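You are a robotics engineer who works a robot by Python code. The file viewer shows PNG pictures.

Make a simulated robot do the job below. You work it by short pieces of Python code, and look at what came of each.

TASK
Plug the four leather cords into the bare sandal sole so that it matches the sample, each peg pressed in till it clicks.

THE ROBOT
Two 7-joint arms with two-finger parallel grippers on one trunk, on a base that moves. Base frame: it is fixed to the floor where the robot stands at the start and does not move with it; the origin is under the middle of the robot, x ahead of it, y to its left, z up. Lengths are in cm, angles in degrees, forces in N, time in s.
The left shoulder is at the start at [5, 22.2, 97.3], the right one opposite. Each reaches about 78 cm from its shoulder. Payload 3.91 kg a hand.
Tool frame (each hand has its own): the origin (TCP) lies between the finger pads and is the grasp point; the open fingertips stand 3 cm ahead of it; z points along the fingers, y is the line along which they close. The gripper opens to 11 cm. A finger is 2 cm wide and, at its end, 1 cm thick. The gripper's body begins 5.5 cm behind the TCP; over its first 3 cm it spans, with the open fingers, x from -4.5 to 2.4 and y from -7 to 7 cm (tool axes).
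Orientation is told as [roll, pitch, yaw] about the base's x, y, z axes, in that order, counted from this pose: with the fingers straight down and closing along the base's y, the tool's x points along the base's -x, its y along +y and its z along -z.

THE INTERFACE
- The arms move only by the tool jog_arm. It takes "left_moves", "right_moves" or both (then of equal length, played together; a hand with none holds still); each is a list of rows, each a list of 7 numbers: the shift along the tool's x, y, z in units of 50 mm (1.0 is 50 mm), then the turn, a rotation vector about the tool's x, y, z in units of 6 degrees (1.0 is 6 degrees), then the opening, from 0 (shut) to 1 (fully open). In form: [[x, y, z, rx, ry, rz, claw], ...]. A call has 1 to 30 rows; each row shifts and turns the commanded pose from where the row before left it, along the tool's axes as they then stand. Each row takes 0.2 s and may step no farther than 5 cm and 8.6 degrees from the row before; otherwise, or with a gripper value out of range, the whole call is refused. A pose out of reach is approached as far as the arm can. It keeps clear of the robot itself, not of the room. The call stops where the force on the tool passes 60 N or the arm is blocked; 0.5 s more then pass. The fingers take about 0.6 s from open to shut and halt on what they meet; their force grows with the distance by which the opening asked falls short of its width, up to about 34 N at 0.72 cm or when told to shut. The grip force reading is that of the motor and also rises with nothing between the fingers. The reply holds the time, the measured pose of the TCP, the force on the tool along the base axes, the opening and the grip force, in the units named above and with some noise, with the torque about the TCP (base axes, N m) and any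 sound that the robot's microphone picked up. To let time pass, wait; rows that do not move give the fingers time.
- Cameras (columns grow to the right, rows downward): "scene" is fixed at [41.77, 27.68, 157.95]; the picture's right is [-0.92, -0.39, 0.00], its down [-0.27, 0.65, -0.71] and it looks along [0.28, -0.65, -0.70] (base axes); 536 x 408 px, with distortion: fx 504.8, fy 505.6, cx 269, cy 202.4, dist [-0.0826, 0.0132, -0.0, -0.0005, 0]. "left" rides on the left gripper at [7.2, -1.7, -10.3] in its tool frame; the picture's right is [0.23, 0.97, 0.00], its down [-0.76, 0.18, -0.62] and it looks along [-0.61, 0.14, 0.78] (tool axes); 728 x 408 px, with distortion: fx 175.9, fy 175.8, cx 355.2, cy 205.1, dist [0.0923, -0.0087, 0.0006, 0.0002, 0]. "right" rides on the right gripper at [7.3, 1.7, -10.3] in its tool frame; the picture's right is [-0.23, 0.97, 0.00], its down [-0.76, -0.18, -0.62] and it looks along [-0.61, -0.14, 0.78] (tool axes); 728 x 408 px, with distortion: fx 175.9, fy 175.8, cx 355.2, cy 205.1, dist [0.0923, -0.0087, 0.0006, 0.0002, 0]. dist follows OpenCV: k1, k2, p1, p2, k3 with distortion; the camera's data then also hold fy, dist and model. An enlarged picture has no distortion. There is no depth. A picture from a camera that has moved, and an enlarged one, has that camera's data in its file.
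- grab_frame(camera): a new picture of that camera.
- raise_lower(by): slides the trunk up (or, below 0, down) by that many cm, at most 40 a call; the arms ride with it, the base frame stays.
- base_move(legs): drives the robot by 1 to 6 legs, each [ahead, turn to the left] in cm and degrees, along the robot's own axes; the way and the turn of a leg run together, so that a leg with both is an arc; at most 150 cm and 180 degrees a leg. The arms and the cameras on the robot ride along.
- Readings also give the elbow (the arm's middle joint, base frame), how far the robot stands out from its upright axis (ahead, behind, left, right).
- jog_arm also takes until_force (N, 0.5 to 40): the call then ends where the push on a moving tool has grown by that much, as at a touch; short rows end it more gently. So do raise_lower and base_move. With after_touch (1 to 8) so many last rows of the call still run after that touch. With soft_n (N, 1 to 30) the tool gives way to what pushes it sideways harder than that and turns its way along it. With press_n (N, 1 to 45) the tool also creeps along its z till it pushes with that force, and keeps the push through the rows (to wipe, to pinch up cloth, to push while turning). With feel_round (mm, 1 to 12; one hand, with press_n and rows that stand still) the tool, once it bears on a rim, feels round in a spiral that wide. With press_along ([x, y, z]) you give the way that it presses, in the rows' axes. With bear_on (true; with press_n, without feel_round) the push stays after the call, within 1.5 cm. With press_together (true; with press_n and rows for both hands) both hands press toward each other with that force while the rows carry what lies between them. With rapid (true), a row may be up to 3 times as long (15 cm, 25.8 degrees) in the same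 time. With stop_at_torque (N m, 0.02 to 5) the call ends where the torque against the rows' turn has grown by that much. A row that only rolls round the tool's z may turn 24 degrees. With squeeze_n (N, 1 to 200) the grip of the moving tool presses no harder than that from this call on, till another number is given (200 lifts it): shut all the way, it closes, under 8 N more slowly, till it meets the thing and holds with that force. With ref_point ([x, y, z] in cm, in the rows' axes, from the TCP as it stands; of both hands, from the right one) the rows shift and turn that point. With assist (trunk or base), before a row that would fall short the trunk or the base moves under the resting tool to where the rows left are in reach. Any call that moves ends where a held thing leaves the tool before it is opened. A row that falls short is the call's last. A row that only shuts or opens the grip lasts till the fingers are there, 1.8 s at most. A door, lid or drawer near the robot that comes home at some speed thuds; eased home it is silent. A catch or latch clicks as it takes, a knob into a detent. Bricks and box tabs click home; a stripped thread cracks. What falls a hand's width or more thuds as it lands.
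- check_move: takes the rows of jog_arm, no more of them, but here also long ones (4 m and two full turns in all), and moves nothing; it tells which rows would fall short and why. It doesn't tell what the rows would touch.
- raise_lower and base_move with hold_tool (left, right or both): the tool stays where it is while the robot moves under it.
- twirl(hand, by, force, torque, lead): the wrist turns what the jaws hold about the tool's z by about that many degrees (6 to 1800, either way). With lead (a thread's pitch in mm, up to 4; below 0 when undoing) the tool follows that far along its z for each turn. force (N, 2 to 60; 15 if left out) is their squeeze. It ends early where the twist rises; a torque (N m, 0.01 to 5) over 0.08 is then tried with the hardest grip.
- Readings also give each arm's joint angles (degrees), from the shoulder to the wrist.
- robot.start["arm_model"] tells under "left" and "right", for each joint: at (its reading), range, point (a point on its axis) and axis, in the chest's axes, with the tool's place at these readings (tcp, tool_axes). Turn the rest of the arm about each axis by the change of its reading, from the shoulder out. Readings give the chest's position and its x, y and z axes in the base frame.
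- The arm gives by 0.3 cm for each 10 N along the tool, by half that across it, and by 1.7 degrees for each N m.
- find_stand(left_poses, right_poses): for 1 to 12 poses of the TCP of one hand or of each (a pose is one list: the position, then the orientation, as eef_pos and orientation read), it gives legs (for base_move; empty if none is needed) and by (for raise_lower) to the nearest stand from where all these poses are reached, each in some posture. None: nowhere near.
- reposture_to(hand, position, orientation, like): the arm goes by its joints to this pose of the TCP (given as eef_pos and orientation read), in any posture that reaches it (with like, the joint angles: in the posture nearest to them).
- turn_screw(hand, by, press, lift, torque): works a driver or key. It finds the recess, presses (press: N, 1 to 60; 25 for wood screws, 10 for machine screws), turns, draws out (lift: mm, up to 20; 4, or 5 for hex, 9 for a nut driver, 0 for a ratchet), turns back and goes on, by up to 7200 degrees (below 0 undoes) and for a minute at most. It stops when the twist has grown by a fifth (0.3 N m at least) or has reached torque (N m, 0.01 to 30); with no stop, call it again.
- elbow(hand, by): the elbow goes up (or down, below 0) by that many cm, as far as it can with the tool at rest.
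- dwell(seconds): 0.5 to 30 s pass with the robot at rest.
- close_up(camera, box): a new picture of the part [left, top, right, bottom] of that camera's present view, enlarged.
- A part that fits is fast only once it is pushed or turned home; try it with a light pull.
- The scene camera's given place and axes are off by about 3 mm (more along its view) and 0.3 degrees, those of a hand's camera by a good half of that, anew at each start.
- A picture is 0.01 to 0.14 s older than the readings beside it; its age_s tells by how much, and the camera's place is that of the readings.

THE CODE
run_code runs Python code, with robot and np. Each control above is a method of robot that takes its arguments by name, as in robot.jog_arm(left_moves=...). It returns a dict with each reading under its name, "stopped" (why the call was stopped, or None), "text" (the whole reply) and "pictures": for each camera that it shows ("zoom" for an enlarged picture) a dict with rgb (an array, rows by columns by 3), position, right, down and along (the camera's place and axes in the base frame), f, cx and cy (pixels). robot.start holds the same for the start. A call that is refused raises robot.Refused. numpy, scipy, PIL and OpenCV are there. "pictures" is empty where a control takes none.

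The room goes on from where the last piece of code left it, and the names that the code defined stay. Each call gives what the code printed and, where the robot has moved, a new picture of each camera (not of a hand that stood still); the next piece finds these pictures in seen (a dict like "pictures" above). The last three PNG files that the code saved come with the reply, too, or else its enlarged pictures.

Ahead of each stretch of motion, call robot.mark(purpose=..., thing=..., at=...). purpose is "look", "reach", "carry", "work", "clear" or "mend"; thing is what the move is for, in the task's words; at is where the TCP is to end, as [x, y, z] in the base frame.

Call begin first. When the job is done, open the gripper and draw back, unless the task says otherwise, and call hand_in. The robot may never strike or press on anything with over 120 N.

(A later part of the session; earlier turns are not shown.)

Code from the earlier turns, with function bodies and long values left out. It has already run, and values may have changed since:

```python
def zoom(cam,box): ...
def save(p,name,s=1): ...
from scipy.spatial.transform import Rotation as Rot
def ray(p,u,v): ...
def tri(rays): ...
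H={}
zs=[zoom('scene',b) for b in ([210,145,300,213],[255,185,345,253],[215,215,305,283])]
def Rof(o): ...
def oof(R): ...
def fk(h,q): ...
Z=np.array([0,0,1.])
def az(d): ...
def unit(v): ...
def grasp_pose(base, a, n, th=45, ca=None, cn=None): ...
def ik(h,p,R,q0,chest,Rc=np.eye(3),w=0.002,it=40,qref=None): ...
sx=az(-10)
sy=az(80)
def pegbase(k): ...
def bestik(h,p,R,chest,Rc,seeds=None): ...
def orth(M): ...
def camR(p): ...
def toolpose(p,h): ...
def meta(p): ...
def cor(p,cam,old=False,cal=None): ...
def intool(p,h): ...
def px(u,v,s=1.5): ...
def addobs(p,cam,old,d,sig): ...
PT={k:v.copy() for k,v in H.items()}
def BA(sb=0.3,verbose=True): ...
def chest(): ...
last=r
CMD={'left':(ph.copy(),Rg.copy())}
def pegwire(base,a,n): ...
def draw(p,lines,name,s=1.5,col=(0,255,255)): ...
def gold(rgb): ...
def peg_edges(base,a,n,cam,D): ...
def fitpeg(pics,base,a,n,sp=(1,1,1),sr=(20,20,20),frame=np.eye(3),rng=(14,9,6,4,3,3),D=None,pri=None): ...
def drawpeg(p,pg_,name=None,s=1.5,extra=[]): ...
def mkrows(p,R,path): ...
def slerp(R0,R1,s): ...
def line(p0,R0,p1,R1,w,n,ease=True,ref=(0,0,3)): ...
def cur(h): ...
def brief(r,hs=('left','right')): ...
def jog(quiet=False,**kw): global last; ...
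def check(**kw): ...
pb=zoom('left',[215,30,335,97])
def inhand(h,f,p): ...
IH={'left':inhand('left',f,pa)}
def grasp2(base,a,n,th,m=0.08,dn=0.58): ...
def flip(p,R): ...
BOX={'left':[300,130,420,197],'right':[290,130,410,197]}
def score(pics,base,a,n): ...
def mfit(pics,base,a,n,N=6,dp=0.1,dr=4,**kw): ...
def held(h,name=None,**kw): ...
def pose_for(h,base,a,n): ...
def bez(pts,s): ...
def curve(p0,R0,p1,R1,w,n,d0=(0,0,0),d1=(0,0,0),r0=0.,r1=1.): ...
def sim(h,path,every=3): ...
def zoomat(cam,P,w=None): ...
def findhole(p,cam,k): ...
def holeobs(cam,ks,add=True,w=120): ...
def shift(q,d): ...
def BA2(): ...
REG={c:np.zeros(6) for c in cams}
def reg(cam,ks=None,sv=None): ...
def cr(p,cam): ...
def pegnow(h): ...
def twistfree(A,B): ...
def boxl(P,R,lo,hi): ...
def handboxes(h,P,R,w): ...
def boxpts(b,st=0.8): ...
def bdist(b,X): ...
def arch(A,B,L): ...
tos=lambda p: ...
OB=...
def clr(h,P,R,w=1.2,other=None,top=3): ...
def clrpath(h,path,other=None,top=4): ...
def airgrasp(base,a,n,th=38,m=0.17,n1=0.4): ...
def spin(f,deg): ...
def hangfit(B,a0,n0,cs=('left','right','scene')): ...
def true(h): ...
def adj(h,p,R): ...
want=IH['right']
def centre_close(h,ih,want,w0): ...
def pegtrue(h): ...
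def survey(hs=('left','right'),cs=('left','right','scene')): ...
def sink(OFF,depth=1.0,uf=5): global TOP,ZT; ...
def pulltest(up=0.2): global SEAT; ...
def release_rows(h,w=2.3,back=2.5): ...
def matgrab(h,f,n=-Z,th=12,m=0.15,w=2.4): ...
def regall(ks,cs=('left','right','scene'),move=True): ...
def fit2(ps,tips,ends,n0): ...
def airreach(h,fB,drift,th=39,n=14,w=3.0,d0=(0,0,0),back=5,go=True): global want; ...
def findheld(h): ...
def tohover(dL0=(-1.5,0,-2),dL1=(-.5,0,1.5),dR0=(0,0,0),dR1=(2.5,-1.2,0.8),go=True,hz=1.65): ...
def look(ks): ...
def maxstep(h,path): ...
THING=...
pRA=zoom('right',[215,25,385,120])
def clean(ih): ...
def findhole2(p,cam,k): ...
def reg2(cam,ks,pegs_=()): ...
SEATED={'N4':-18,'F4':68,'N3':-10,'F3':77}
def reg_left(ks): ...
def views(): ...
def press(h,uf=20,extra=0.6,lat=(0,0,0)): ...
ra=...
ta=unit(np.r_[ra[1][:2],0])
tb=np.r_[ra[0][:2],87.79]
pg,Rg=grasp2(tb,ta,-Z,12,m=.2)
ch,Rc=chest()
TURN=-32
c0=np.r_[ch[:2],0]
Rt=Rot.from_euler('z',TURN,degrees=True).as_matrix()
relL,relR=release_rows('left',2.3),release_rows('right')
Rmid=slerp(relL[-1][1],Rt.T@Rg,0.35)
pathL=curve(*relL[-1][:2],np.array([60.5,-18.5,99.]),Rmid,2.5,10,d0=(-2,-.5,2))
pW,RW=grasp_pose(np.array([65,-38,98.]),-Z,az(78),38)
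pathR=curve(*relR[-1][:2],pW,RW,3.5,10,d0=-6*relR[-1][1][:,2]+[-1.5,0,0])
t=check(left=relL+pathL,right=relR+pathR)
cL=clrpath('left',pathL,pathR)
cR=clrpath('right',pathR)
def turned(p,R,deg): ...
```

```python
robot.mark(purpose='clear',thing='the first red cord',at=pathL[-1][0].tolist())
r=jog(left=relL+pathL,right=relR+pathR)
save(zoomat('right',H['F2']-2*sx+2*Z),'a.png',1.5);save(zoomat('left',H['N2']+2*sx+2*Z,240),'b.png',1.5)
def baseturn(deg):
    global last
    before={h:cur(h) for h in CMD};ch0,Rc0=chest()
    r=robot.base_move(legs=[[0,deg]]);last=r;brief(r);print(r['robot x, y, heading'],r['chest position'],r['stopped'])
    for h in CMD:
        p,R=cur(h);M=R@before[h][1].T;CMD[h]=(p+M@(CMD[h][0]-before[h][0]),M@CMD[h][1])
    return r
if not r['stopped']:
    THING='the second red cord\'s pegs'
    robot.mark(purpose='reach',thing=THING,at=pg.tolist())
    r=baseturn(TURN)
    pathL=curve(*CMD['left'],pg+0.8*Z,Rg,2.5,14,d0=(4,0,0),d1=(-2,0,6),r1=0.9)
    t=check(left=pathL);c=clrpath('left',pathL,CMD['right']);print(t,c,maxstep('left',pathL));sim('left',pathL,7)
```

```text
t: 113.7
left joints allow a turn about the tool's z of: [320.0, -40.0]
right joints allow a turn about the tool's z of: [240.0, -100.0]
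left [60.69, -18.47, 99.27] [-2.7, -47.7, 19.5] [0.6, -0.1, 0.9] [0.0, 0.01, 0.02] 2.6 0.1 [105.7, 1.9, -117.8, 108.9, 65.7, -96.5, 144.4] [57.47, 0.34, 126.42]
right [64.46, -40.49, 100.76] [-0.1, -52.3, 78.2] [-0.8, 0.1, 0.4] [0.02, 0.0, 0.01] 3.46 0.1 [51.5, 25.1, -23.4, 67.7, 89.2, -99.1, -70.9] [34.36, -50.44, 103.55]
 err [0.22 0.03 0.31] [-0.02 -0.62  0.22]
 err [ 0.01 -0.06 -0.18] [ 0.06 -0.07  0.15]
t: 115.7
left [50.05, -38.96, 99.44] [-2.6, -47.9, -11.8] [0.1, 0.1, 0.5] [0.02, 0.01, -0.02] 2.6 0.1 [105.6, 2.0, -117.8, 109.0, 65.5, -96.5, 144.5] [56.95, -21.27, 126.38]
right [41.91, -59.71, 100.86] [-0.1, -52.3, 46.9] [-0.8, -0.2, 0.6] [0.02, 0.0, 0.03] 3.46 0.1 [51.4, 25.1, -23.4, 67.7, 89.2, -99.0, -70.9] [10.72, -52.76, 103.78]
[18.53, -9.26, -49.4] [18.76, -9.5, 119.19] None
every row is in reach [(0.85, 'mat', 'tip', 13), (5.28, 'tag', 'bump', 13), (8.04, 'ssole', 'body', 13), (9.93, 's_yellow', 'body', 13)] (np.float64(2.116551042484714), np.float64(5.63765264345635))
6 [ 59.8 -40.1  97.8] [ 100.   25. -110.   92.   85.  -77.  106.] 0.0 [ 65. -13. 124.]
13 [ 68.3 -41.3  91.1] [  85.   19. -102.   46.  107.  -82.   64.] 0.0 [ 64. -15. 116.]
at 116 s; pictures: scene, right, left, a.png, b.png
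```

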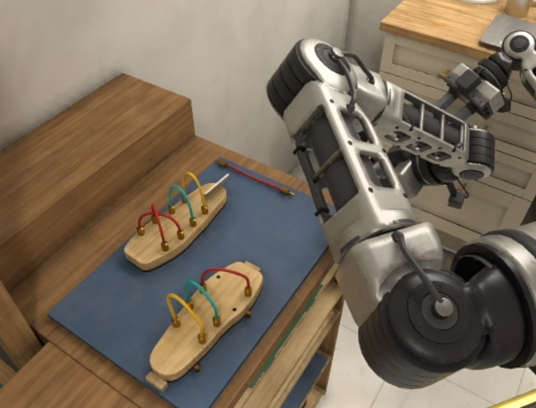

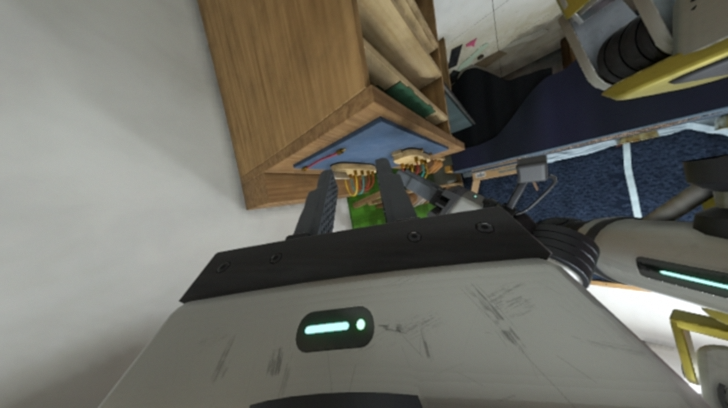

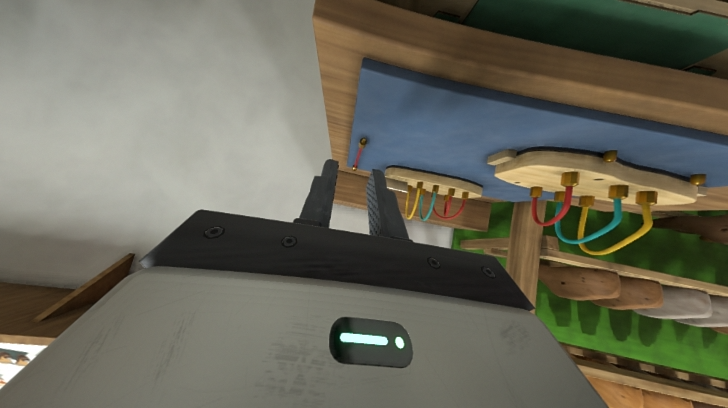

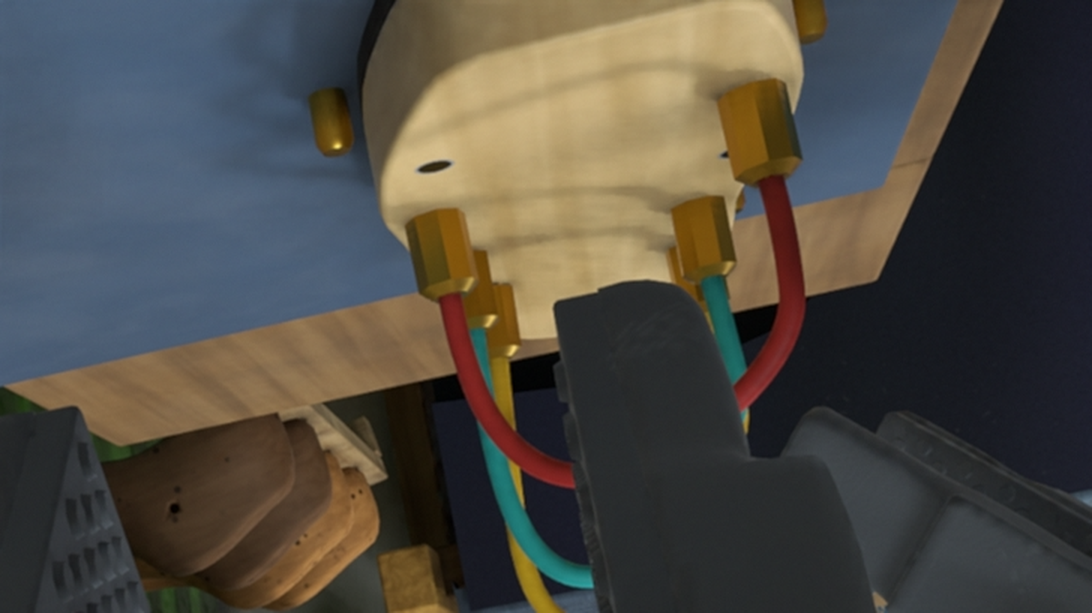

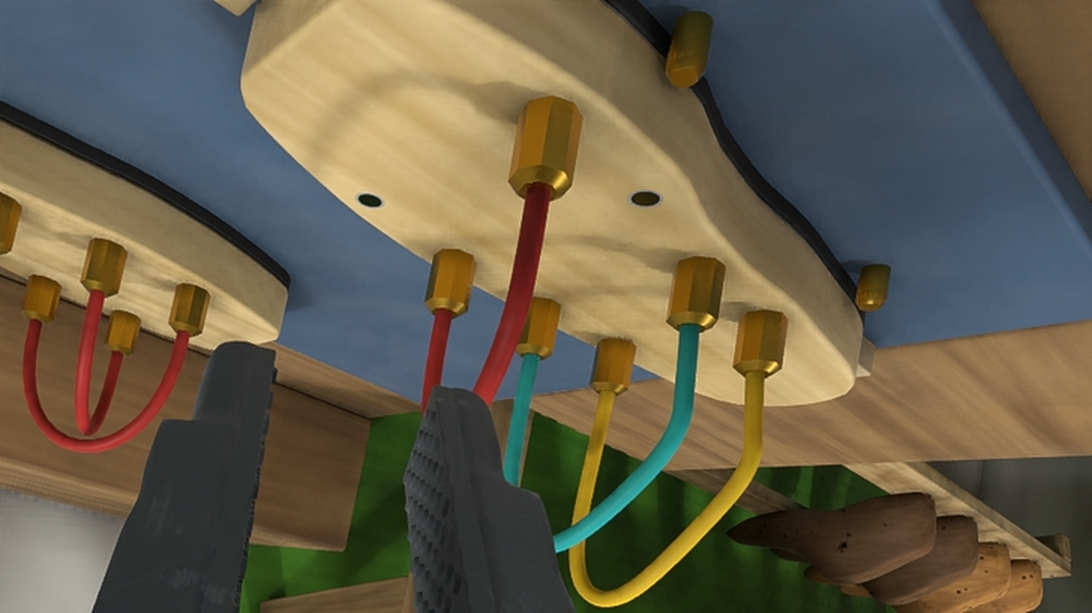

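```python
FREE=['N2','F1'];regall(FREE,cs=('scene',));holeobs('scene',FREE,add=False,w=80)
save(zoom('scene',[110,160,290,395]),'b.png',2)
robot.mark(purpose='reach',thing=THING,at=pg.tolist())
r=jog(left=pathL)
pa=zoom('left',BOX['left']);f=mfit([cor(pa,'left')],tb,ta,-Z,N=12,sp=(1,1,.05),sr=(.1,.1,20),dr=0,dp=.2,pri=tb);print(f);inhand('left',f,pa);drawpeg(cor(pa,'left'),[f[:3]],'a.png');
```

```text
sole moved [ 0.04 -0.03  0.19] {'left': array([ 0.06,  0.05, -0.  , -0.23,  0.06, -0.  ]), 'right': array([-0.02,  0.11,  0.18,  0.02, -0.01,  0.  ]), 'scene': array([-0.,  0., -0.,  0.,  0., -0.])} [('s', 'N2'), ('s', 'F1')] 0.32450577214910936
scene {'N2': [0.0, 0.0], 'F1': [0.01, -0.0]}
t: 119.0
left joints allow a turn about the tool's z of: [230.0, -110.0]
left [68.37, -41.38, 91.7] [-0.2, 11.5, -10.2] [0.1, 1.1, -0.2] [0.0, -0.01, 0.05] 2.6 0.0 [85.1, 19.8, -100.9, 47.2, 105.9, -82.2, 64.5] [63.76, -15.05, 116.35]
 err [ 0.05 -0.    0.59] [-0.34 -0.39  0.4 ]
(array([ 66.46, -41.1 ,  87.81]), array([-0.98,  0.17, -0.  ]), array([ 0.,  0., -1.]), (117, 0.26161408481573556), np.float64(0.225))
left in hand: base [ 1.01 -0.1   4.22] theta 11.6 side 0.0 roll 0.3 corner1 a -0.28 corner2 n -0.79
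at 119 s; pictures: scene, left, b.png, a.png
```

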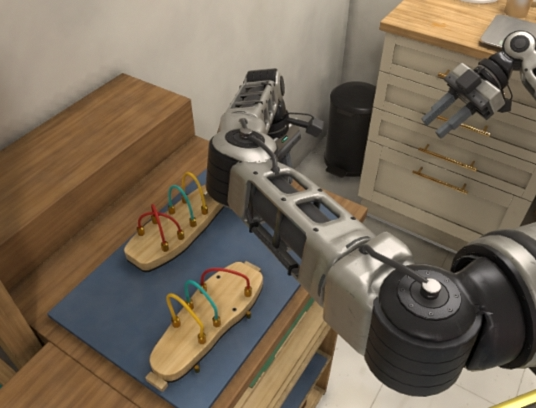

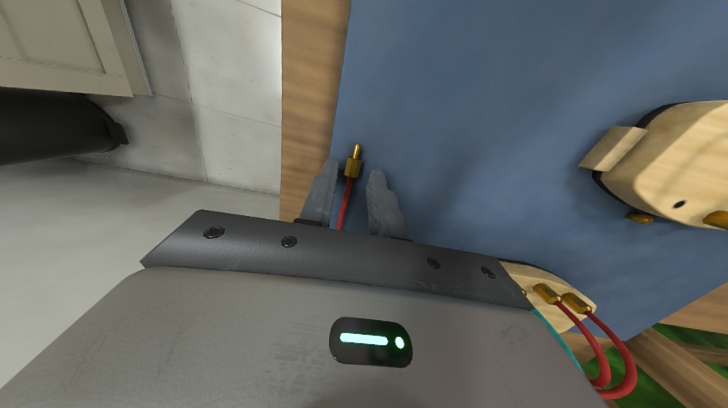

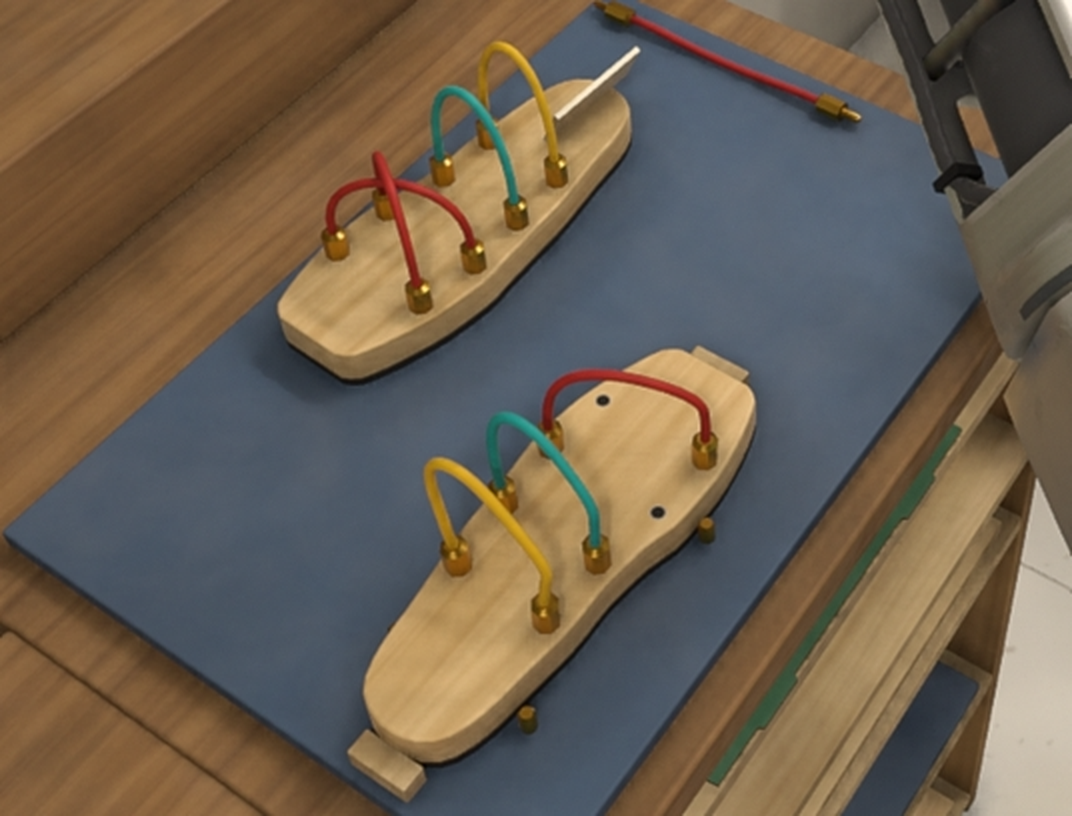

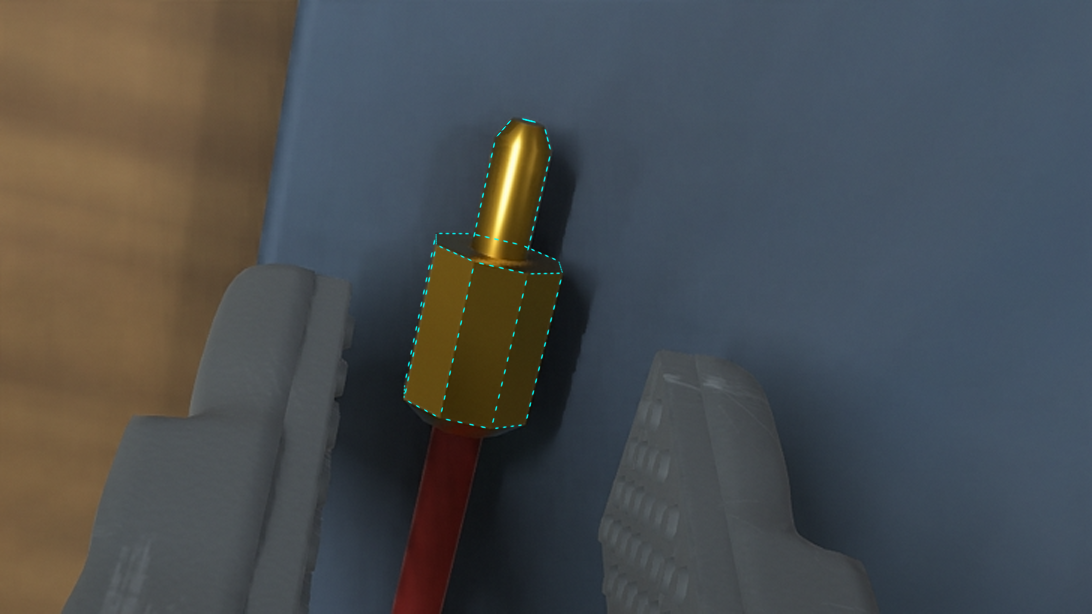

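```python
r=matgrab('left',f,m=0.22,w=2.6)
pF,RF=pose_for('left',H['N2']-3.0*sy-0.8*sx+[0,0,9.5],-Z-0.33*az(-50),az(-12))
pA,RA=turned(pF,RF,-31)
pathL=curve(*CMD['left'],pA,RA,0,18,d0=(0,0,12),d1=(4,-1,3),r0=0.1,r1=0.92)
t=check(left=pathL);c=clrpath('left',pathL,CMD['right'],5);print(t,c,maxstep('left',pathL));sim('left',pathL,6)
print(clrpath('left',[turned(pA,RA,d)+(0,) for d in np.linspace(0,32,12)]))
if t.startswith('every') and 0.9<r['left_gripper_width']<1.25 and c[0][0]>0.8:
    robot.mark(purpose='carry',thing='the second red cord',at=pF.tolist())
    r=jog(left=pathL);IH['left']=held('left','b.png')
```

```text
STOPPED stopped in row 7 (left hand): the force on the tool changed by as much as was asked; the commanded pose now lies on the row's line, as far along as the tool got
t: 121.0
left joints allow a turn about the tool's z of: [230.0, -110.0]
stopped in row 7 (left hand): the force on the tool changed by as much as was asked; the commanded pose now lies on the row's line, as far along as the tool got
left [68.47, -41.49, 90.39] [0.2, 11.7, -10.0] [1.1, 0.1, 1.4] [0.01, 0.01, -0.02] 2.61 0.0 [83.3, 18.1, -100.7, 43.7, 105.5, -81.9, 62.9] [62.98, -15.61, 115.54]
 err [ 0.36 -0.2   0.72] [-0.33 -0.57  0.4 ]
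t: 122.0
left_mean force: [0.12, -0.07, -0.01]
right_mean force: [-0.01, 0.0, -0.11]
left joints allow a turn about the tool's z of: [230.0, -110.0]
left [68.46, -41.5, 90.39] [0.2, 11.7, -10.0] [0.0, 0.0, 0.5] [-0.02, -0.01, -0.01] 1.11 34.2 [83.3, 18.1, -100.7, 43.7, 105.5, -81.9, 62.9] [62.98, -15.61, 115.54]
 err [-0.01  0.   -0.01] [ 0.   -0.01 -0.01]
((102, 0.5061581813705358), np.float64(0.148))
left in hand: base [1.28 0.01 2.99] theta 22.3 side 1.3 roll 1.0 corner1 a -0.28 corner2 n 0.86
every row is in reach [(1.13, 'mat', 'tip', 0), (5.48, 'tag', 'bump', 0), (8.23, 'ssole', 'body', 0), (10.05, 's_yellow', 'body', 0), (13.05, 'front', 'tip', 17)] (np.float64(1.7988599982263043), np.float64(6.136025458147085))
5 [ 65.7 -40.5  98.9] [  97.   28. -104.   78.   94.  -79.   79.] 0.0 [ 66. -11. 122.]
11 [ 57.7 -37.1 103.5] [ 110.   29. -112.  117.   65.  -82.  104.] 0.0 [ 65. -10. 128.]
17 [ 52.7 -35.1 102. ] [ 109.   18. -120.  131.   44.  -94.  119.] 0.0 [ 63. -15. 127.]
[(4.0, 'red1', 'tip', 11), (5.41, 'teal', 'tip', 11), (8.15, 'yellow', 'tip', 11), (9.43, 'sole', 'tip', 10)]
t: 126.0
left joints allow a turn about the tool's z of: [320.0, -80.0]
left [52.82, -34.87, 102.18] [16.3, -52.0, -56.6] [0.9, -0.4, -0.8] [0.02, 0.01, 0.03] 1.11 34.0 [108.2, 19.4, -119.2, 131.6, 44.4, -95.0, 118.5] [63.21, -14.52, 127.16]
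 err [-0.03  0.25 -0.04] [0.11 0.26 0.06]
((82, 0.28800469106376986), np.float64(0.196))
left in hand: base [ 1.44 -0.02  2.82] theta 10.9 side -0.4 roll 0.8 corner1 a -0.42 corner2 n 0.63
at 126 s; pictures: scene, left, a.png, b.png
```

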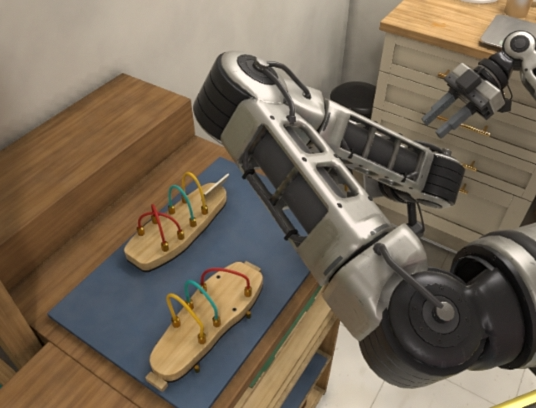

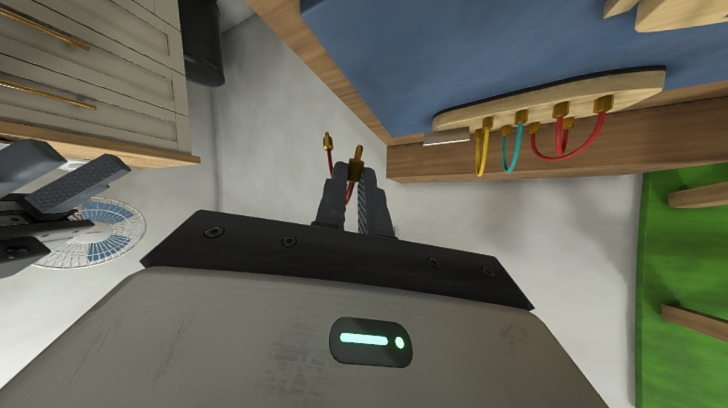

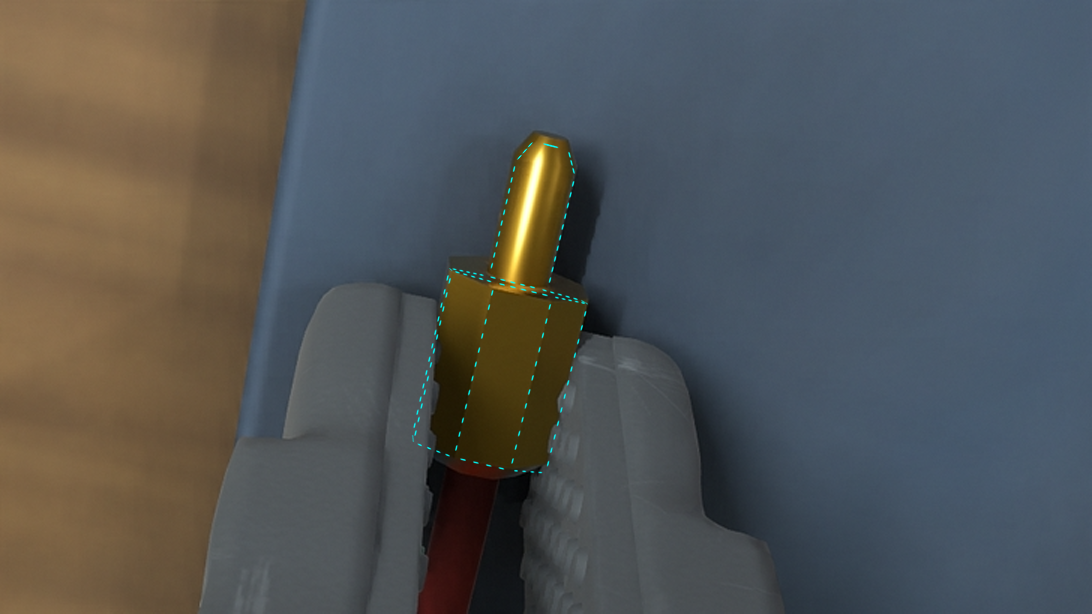

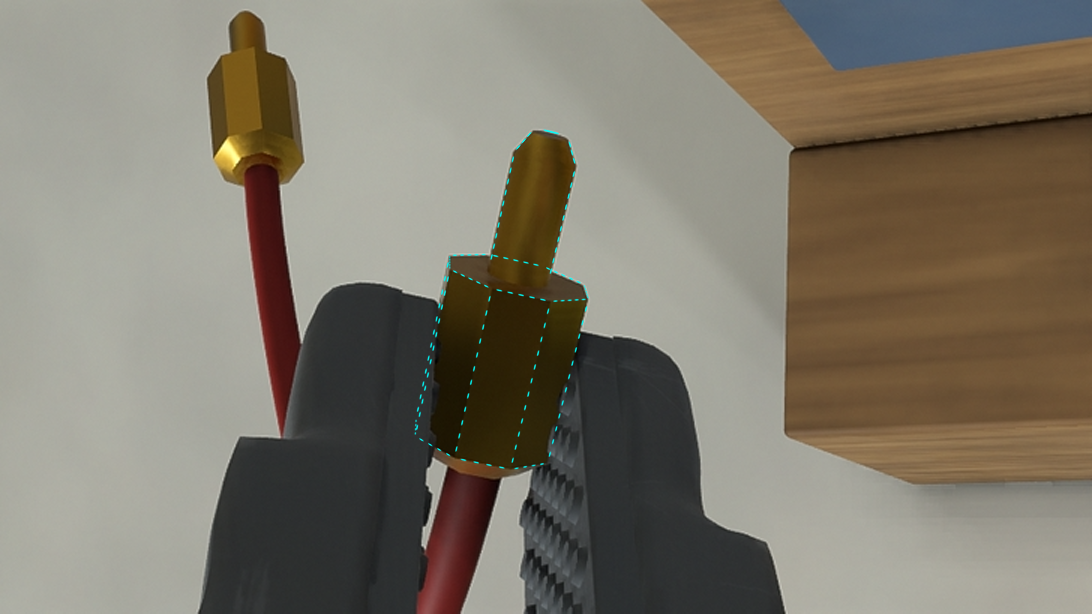

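```python
IH['left']=clean(IH['left']);REG['left']=np.zeros(6);REG['right']=np.zeros(6)
q=cor(zoom('left',BOX['left']),'left');o_,d_=ray(q,*px(254,115));dist=1.27*q['f']/(92/1.5)/(d_@q['along']);B=o_+dist*d_;print(B,pegnow('left'),[turned(B,np.eye(3),d)[0] for d in(15,25,31)])
if B[2]>92.8:
    robot.mark(purpose='carry',thing='the second red cord',at=pF.tolist())
    r=baseturn(31)
    B=turned(B,np.eye(3),31)[0]
```

```text
[ 58.94 -43.45  95.21] (array([ 54.04, -35.46,  99.17]), array([-0.21,  0.42, -0.88]), array([ 0.7 , -0.57, -0.43])) [array([ 66.35, -31.89,  95.21]), array([ 69.51, -23.28,  95.21]), array([ 70.67, -17.9 ,  95.21])]
t: 128.5
left [61.0, -13.77, 102.07] [16.2, -52.0, -25.4] [0.2, -1.1, 0.0] [0.0, 0.01, -0.01] 1.11 34.0 [108.0, 19.4, -119.1, 131.4, 44.4, -95.0, 118.4] [59.14, 9.36, 127.09]
right [64.32, -40.5, 100.79] [-0.1, -52.3, 77.9] [1.1, 0.7, -0.1] [0.01, 0.0, 0.02] 3.46 0.0 [51.5, 25.1, -23.3, 68.0, 89.2, -99.1, -70.6] [34.1, -50.5, 103.42]
[18.56, -9.58, -18.2] [18.63, -9.45, 118.97] None
at 129 s; pictures: scene, right, left, 595_zoom.png
```

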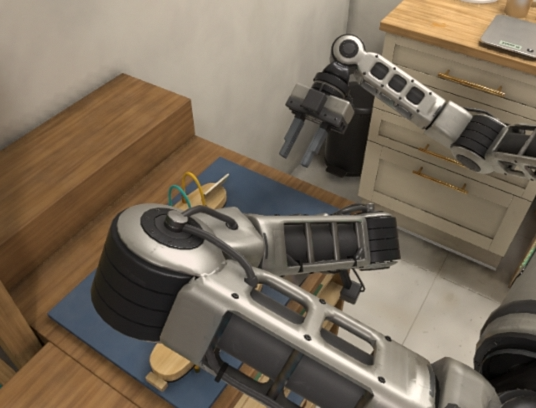

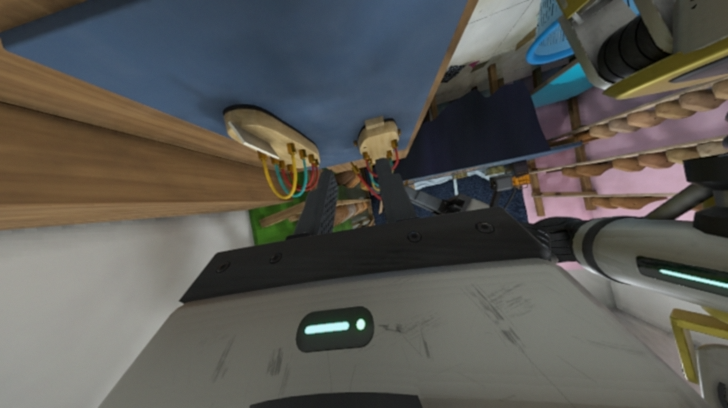

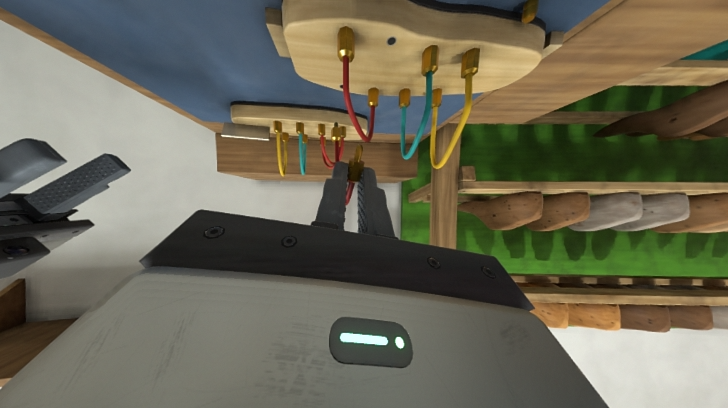

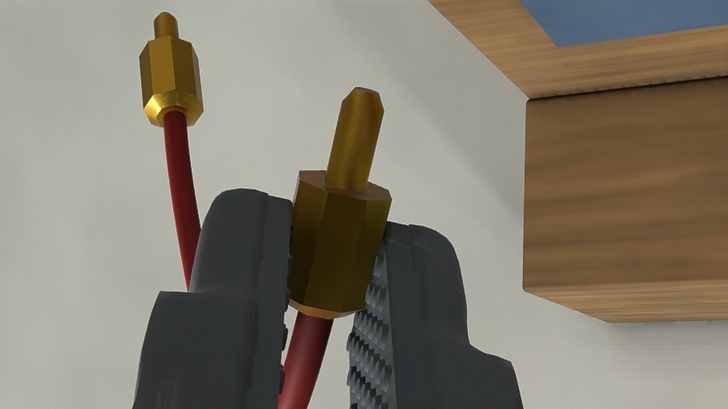

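```python
reg2('left',FREE);reg2('right',['F1'])
B,e=tri([ray(cr(seen['left'],'left'),336,133),ray(cr(seen['right'],'right'),356,170)]);print(B,e)
ps=[cr(zoomat(c,B),c) for c in('left','right')]
for p,n in zip(ps,'abc'): save(p,n+'.png',1.5)
```

```text
N2 80 [-2.8  -1.25]
F1 47 [-4.   -0.75]
left reg [ 0.04  0.01 -0.02  0.   -0.01  0.09] [-0.33 -0.06  0.51  0.04]
F1 40 [-4. -6.]
right reg [-0.03  0.03  0.07  0.16 -0.01  0.06] [0.16 0.21]
[ 71.64 -16.85  93.98] [0.14387246910466286, 0.1438724691046657]
at 130 s; pictures: a.png, b.png
```

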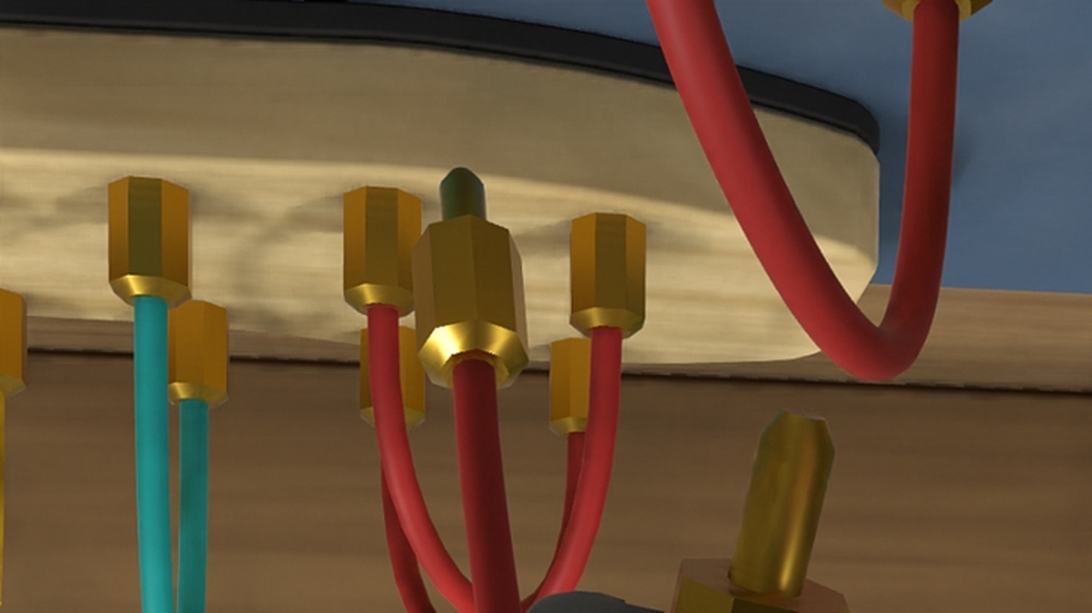

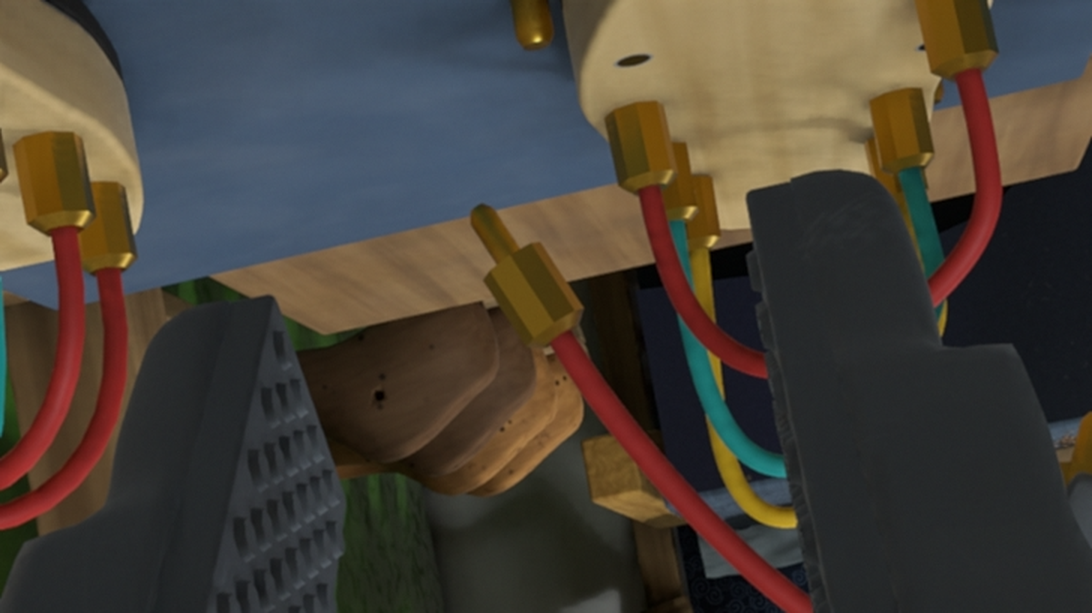

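```python
fB=fit2(ps,[(461,172),(480,208)],[(474,367),(560,339)],az(75))
A=pegnow('left');v=twistfree(A,fB)@np.cross(A[2],A[1]);print('twist-free n',np.degrees(np.arctan2(v[1],v[0])))
OB['red1']=arch(H['N1'],H['F2'],13.4)
for d in(-45,0,45):
    g_=airgrasp(fB[0],fB[1],spin(fB,d),th=39);print(d,clr('right',*g_,2.8,CMD['left']),ik('right',*g_,last['right_joint angles'],*chest()))
for al,be in((-10,50),(-14,60),(-14,70),(-20,45)):
    gl=pose_for('left',H['N2'],-Z,az(al));gr=airgrasp(H['F1'],-Z,az(be),th=39);print(al,be,clr('left',*gl,2.0,top=3),clr('right',*gr,other=gl,top=4))
```

```text
[ 72.17 -17.91  92.28] [0.010919576281931213, 0.010919576281959154] 2.875124568901127
(array([ 71.8 , -17.76,  93.39]), array([ 0.36, -0.14, -0.92]), array([0.61, 0.78, 0.12]), (224, 0.24437266248621772), np.float64(0.332)) n az 51.878571063845875
twist-free n 49.17857842931298
-45 [(-0.05, 'red1', 'body'), (0.0, 'other', 'body'), (2.36, 'mat', 'cam')] (array([  7.19, -20.05, -31.24,  97.06, -28.69, -42.58,   3.25]), np.float64(4.071389512204367e-05), array([ 24.83, -23.1 ,  91.79]))
0 [(1.32, 'other', 'body'), (2.19, 'red1', 'tip'), (2.94, 'sole', 'tip')] (array([ 31.48,   5.49, -38.27,  94.6 ,  37.07, -55.35, -37.18]), np.float64(0.006411169128007623), array([ 31.97, -38.91,  94.41]))
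45 [(2.92, 'sole', 'tip'), (3.39, 'red1', 'tip'), (4.3, 'other', 'bump')] (array([ 54.72,   1.39, -40.78,  63.83,  70.65, -80.78, -83.57]), np.float64(0.00011683711230761996), array([ 40.57, -39.42, 102.99]))
-10 50 [(0.39, 'sole', 'tip'), (0.93, 'red1', 'tip'), (0.93, 'teal', 'tip')] [(0.15, 'sole', 'tip'), (1.12, 'red1', 'tip'), (2.71, 'mat', 'tip'), (3.47, 'other', 'finger')]
-14 60 [(0.39, 'sole', 'tip'), (0.93, 'red1', 'tip'), (0.94, 'teal', 'tip')] [(0.15, 'sole', 'tip'), (1.3, 'red1', 'tip'), (2.72, 'mat', 'tip'), (3.68, 'other', 'finger')]
-14 70 [(0.39, 'sole', 'tip'), (0.93, 'red1', 'tip'), (0.94, 'teal', 'tip')] [(0.15, 'sole', 'tip'), (1.43, 'red1', 'tip'), (2.71, 'mat', 'tip'), (3.81, 'other', 'finger')]
-20 45 [(0.39, 'sole', 'tip'), (0.89, 'red1', 'tip'), (0.97, 'teal', 'tip')] [(0.17, 'sole', 'tip'), (0.99, 'red1', 'tip'), (2.71, 'mat', 'tip'), (3.56, 'other', 'finger')]
at 130 s; pictures: a.png, b.png
```

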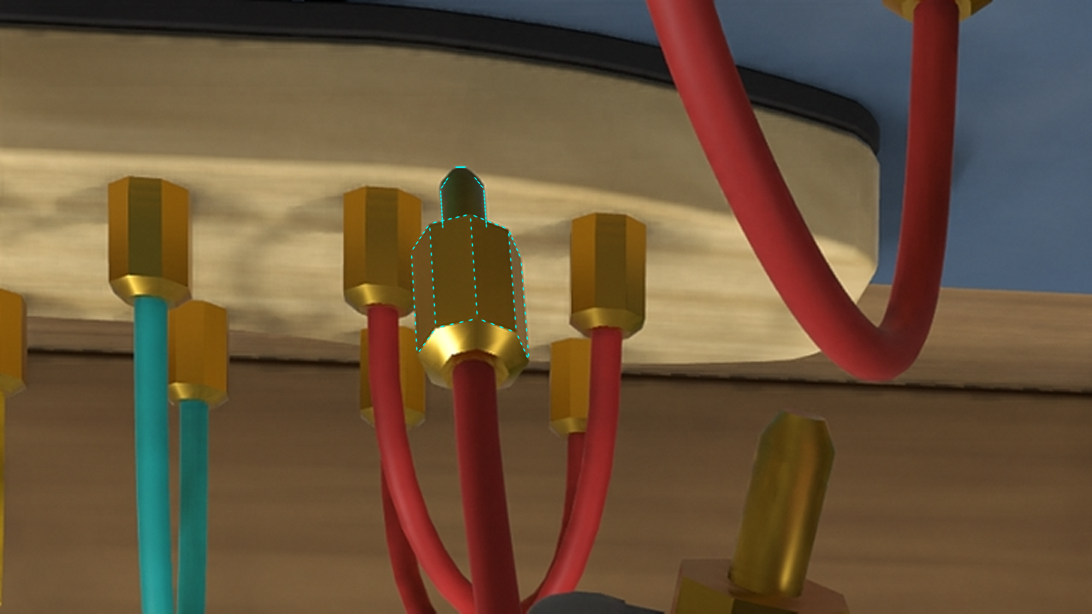

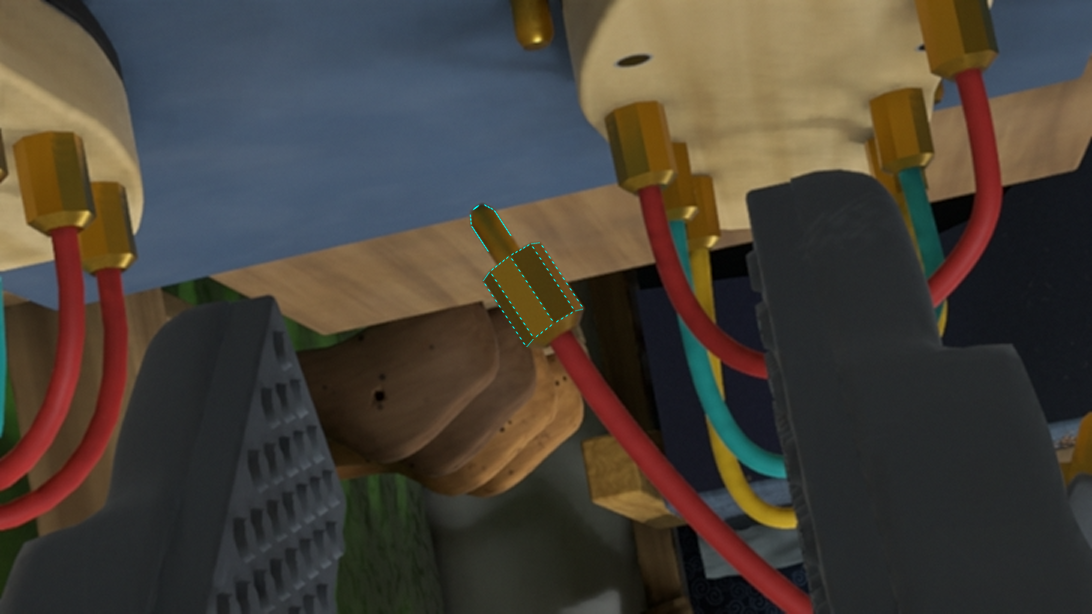

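```python
fB2=(fB[0],fB[1],spin(fB,45))
ih=airreach('right',fB2,np.array([-.1,-.1,-.1]),n=13,d0=(0,2,1),back=4)
if ih is not None and ih[3]>0.17:
    r=centre_close('right',ih,(want[0]-0.07*want[1],want[1],want[2]),3.0);ih=held('right','b.png',rng=(20,14,9,6,4,3))
```

```text
[(2.63, 'sole', 'tip', 12), (3.59, 'red1', 'tip', 12), (4.35, 'other', 'bump', 12), (5.03, 's_teal', 'body', 12)] every row is in reach
t: 133.1
right joints allow a turn about the tool's z of: [270.0, -90.0]
right [70.66, -18.6, 96.35] [-26.0, -37.1, 113.7] [0.9, 0.8, 0.0] [0.03, -0.02, -0.01] 2.97 0.1 [54.1, 1.6, -40.6, 65.1, 70.1, -80.8, -83.0] [40.65, -39.31, 103.12]
 err [-0.19  0.1   0.28] [ 0.13 -0.19  0.04]
((116, 0.2190810251241333), np.float64(0.305))
right in hand: base [ 1.61 -0.03  2.68] theta 38.6 side 0.4 roll -0.1 corner1 a -0.3 corner2 n 1.86
t: 134.3
left_mean force: [0.01, -0.33, -0.46]
right_mean force: [-0.1, 0.03, 0.0]
right joints allow a turn about the tool's z of: [260.0, -90.0]
right [70.67, -18.79, 96.27] [-25.3, -36.6, 113.0] [0.0, 0.6, -0.5] [0.0, 0.0, 0.02] 1.1 34.2 [54.3, 1.7, -40.8, 65.0, 69.7, -81.0, -82.4] [40.34, -39.7, 102.96]
 err [-0.24  0.12  0.23] [-0.18 -0.27 -0.12]
((96, 0.21540253425450437), np.float64(0.245))
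right in hand: base [1.39 0.04 2.71] theta 39.9 side 0.2 roll -0.4 corner1 a -0.14 corner2 n 1.74
at 134 s; pictures: scene, right, a.png, b.png
```

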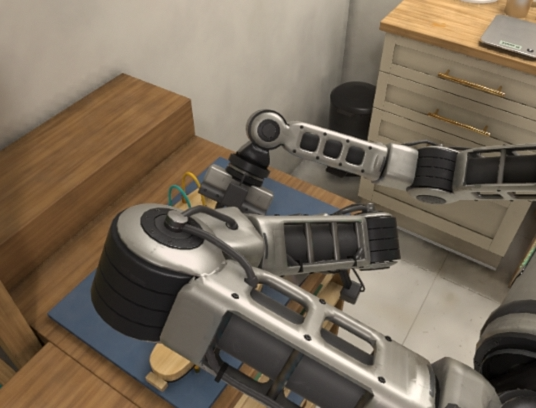

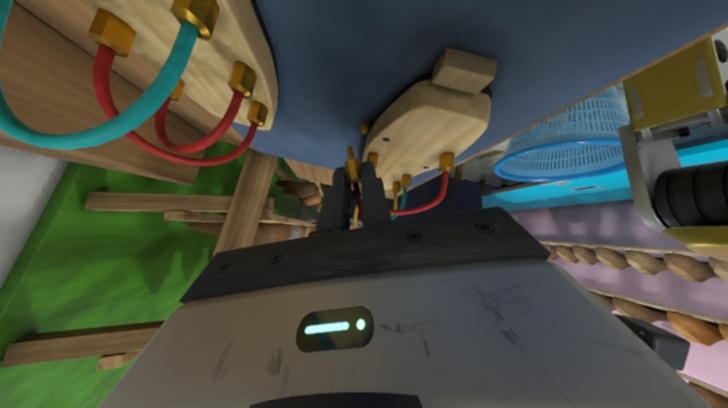

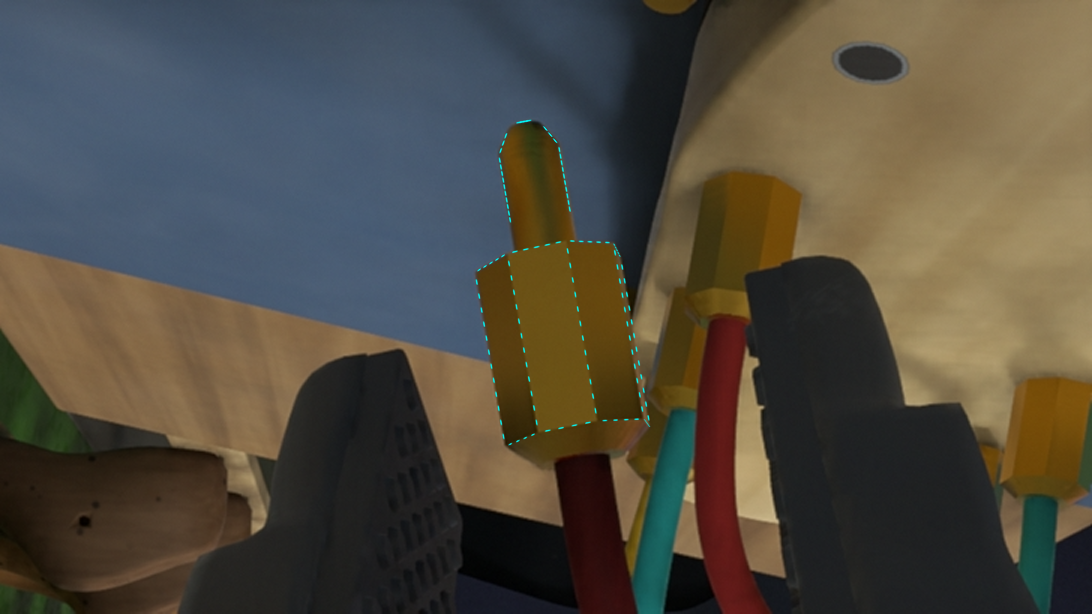

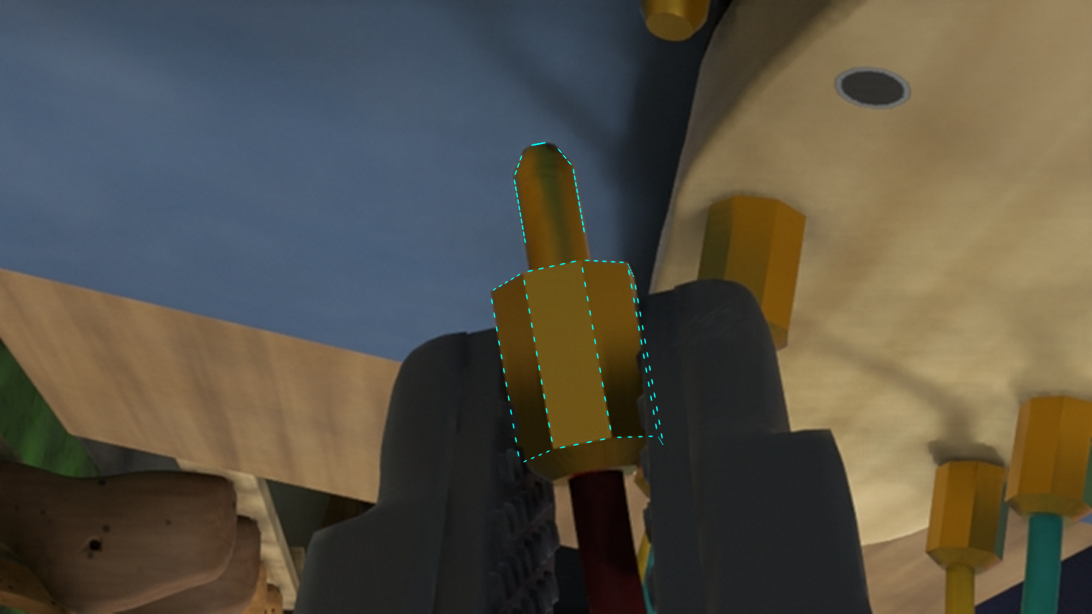

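```python
IH['right']=clean(ih)
HO={'left':'N2','right':'F1'};AZ={'left':-16,'right':83}
r=tohover(dL0=(0.6,2.2,-1),dL1=(-.4,0.2,4),dR0=(-.8,.5,0.2),dR1=(0.3,-.5,1.2))
if r:
    for h in HO: IH[h]=clean(held(h))
    REG['right']=np.zeros(6);reg2('right',FREE);offL=reg_left(['N1','N3']);o=survey(cs=('left','right'))
    ex=[(H[k],H[k]+.4*Z) for k in HO.values()]
    drawpeg(o['right','right'][0],[pegtrue('right')],'a.png',1.5,ex);drawpeg(o['left','right'][0],[pegtrue('left')],'b.png',1.5,ex)
    drawpeg(cr(zoomat('left',H['N2']+2*Z,170),'left'),[pegtrue('left'),pegtrue('right')]+[(H[k],-Z,az(SEATED[k])) for k in('N1','N3')],'c.png',1.5,ex)
```

```text
every row is in reach [(1.42, 'sole', 'tip', 11), (1.7, 'red1', 'tip', 11), (3.97, 'mat', 'tip', 11), (4.07, 'other', 'finger', 11)] [(0.93, 'red1', 'tip', 8), (1.7, 'teal', 'tip', 10), (2.08, 'sole', 'tip', 10), (4.64, 'mat', 'tip', 10)]
t: 136.9
left joints allow a turn about the tool's z of: [310.0, -120.0]
right joints allow a turn about the tool's z of: [240.0, -100.0]
left [61.61, -10.3, 93.48] [1.2, -79.1, -17.0] [-1.4, 0.3, 0.0] [0.01, 0.0, -0.01] 1.11 34.1 [85.0, 21.3, -140.8, 126.5, -11.3, -109.2, 134.4] [59.7, 10.65, 115.25]
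right [69.23, -16.92, 94.15] [-0.3, -50.4, 83.6] [-0.4, 0.4, -0.3] [-0.03, -0.01, 0.01] 1.09 33.9 [50.5, -1.2, -36.8, 60.3, 73.9, -82.4, -66.0] [39.95, -37.59, 101.49]
 err [-0.16  0.18  0.02] [0.21 0.47 0.05]
 err [-0.19  0.19  0.25] [ 0.17 -0.5   0.26]
((90, 0.185187955425373), np.float64(0.248))
left in hand: base [ 1.43 -0.02  2.83] theta 11.3 side -0.0 roll -0.1 corner1 a -0.41 corner2 n 0.63
((98, 0.25377768223827524), np.float64(0.201))
right in hand: base [1.37 0.02 2.78] theta 39.3 side 0.2 roll -1.3 corner1 a -0.16 corner2 n 1.65
N2 54 [ 1.6  -4.25]
F1 54 [ 4.8  -4.75]
right reg [ 0.04 -0.07  0.06  0.04  0.    0.01] [ 0.34  0.09 -0.35  0.01]
N1 [ 0.02 -0.09  0.04] ((74, 0.2515020745707665), np.float64(0.159))
N3 [-0.07 -0.11  0.14] ((64, 0.28730774841529105), np.float64(0.151))
((70, 0.23458298105464584), np.float64(0.152)) [  0.24   0.75 -57.29]
left reg [ 0.06  0.07 -0.05 -0.26  0.13  0.01  0.04] [-0.32 -1.41 -0.56  0.97  0.84 -2.68] offset [0.09 0.06 0.45]
left N2 kin [0.05 0.06 0.45] [ 0.16 -0.1 ]
    left [0.04 0.07 0.45] [0.18 0.02] ((91, 0.0385313819130731), np.float64(0.241))
    right [0.1  0.02 0.49] [0.26 0.7 ] ((70, 0.22000286094353044), np.float64(0.154))
right F1 kin [0.16 0.05 0.39] [ 0.21 -0.27]
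    left [0.15 0.12 0.36] [-0.18 -0.49] ((64, 0.2516236302472297), np.float64(0.17))
    right [0.15 0.03 0.4 ] [ 0.03 -0.09] ((90, 0.25439253332427697), np.float64(0.186))
at 137 s; pictures: scene, right, left, a.png, b.png, c.png
```

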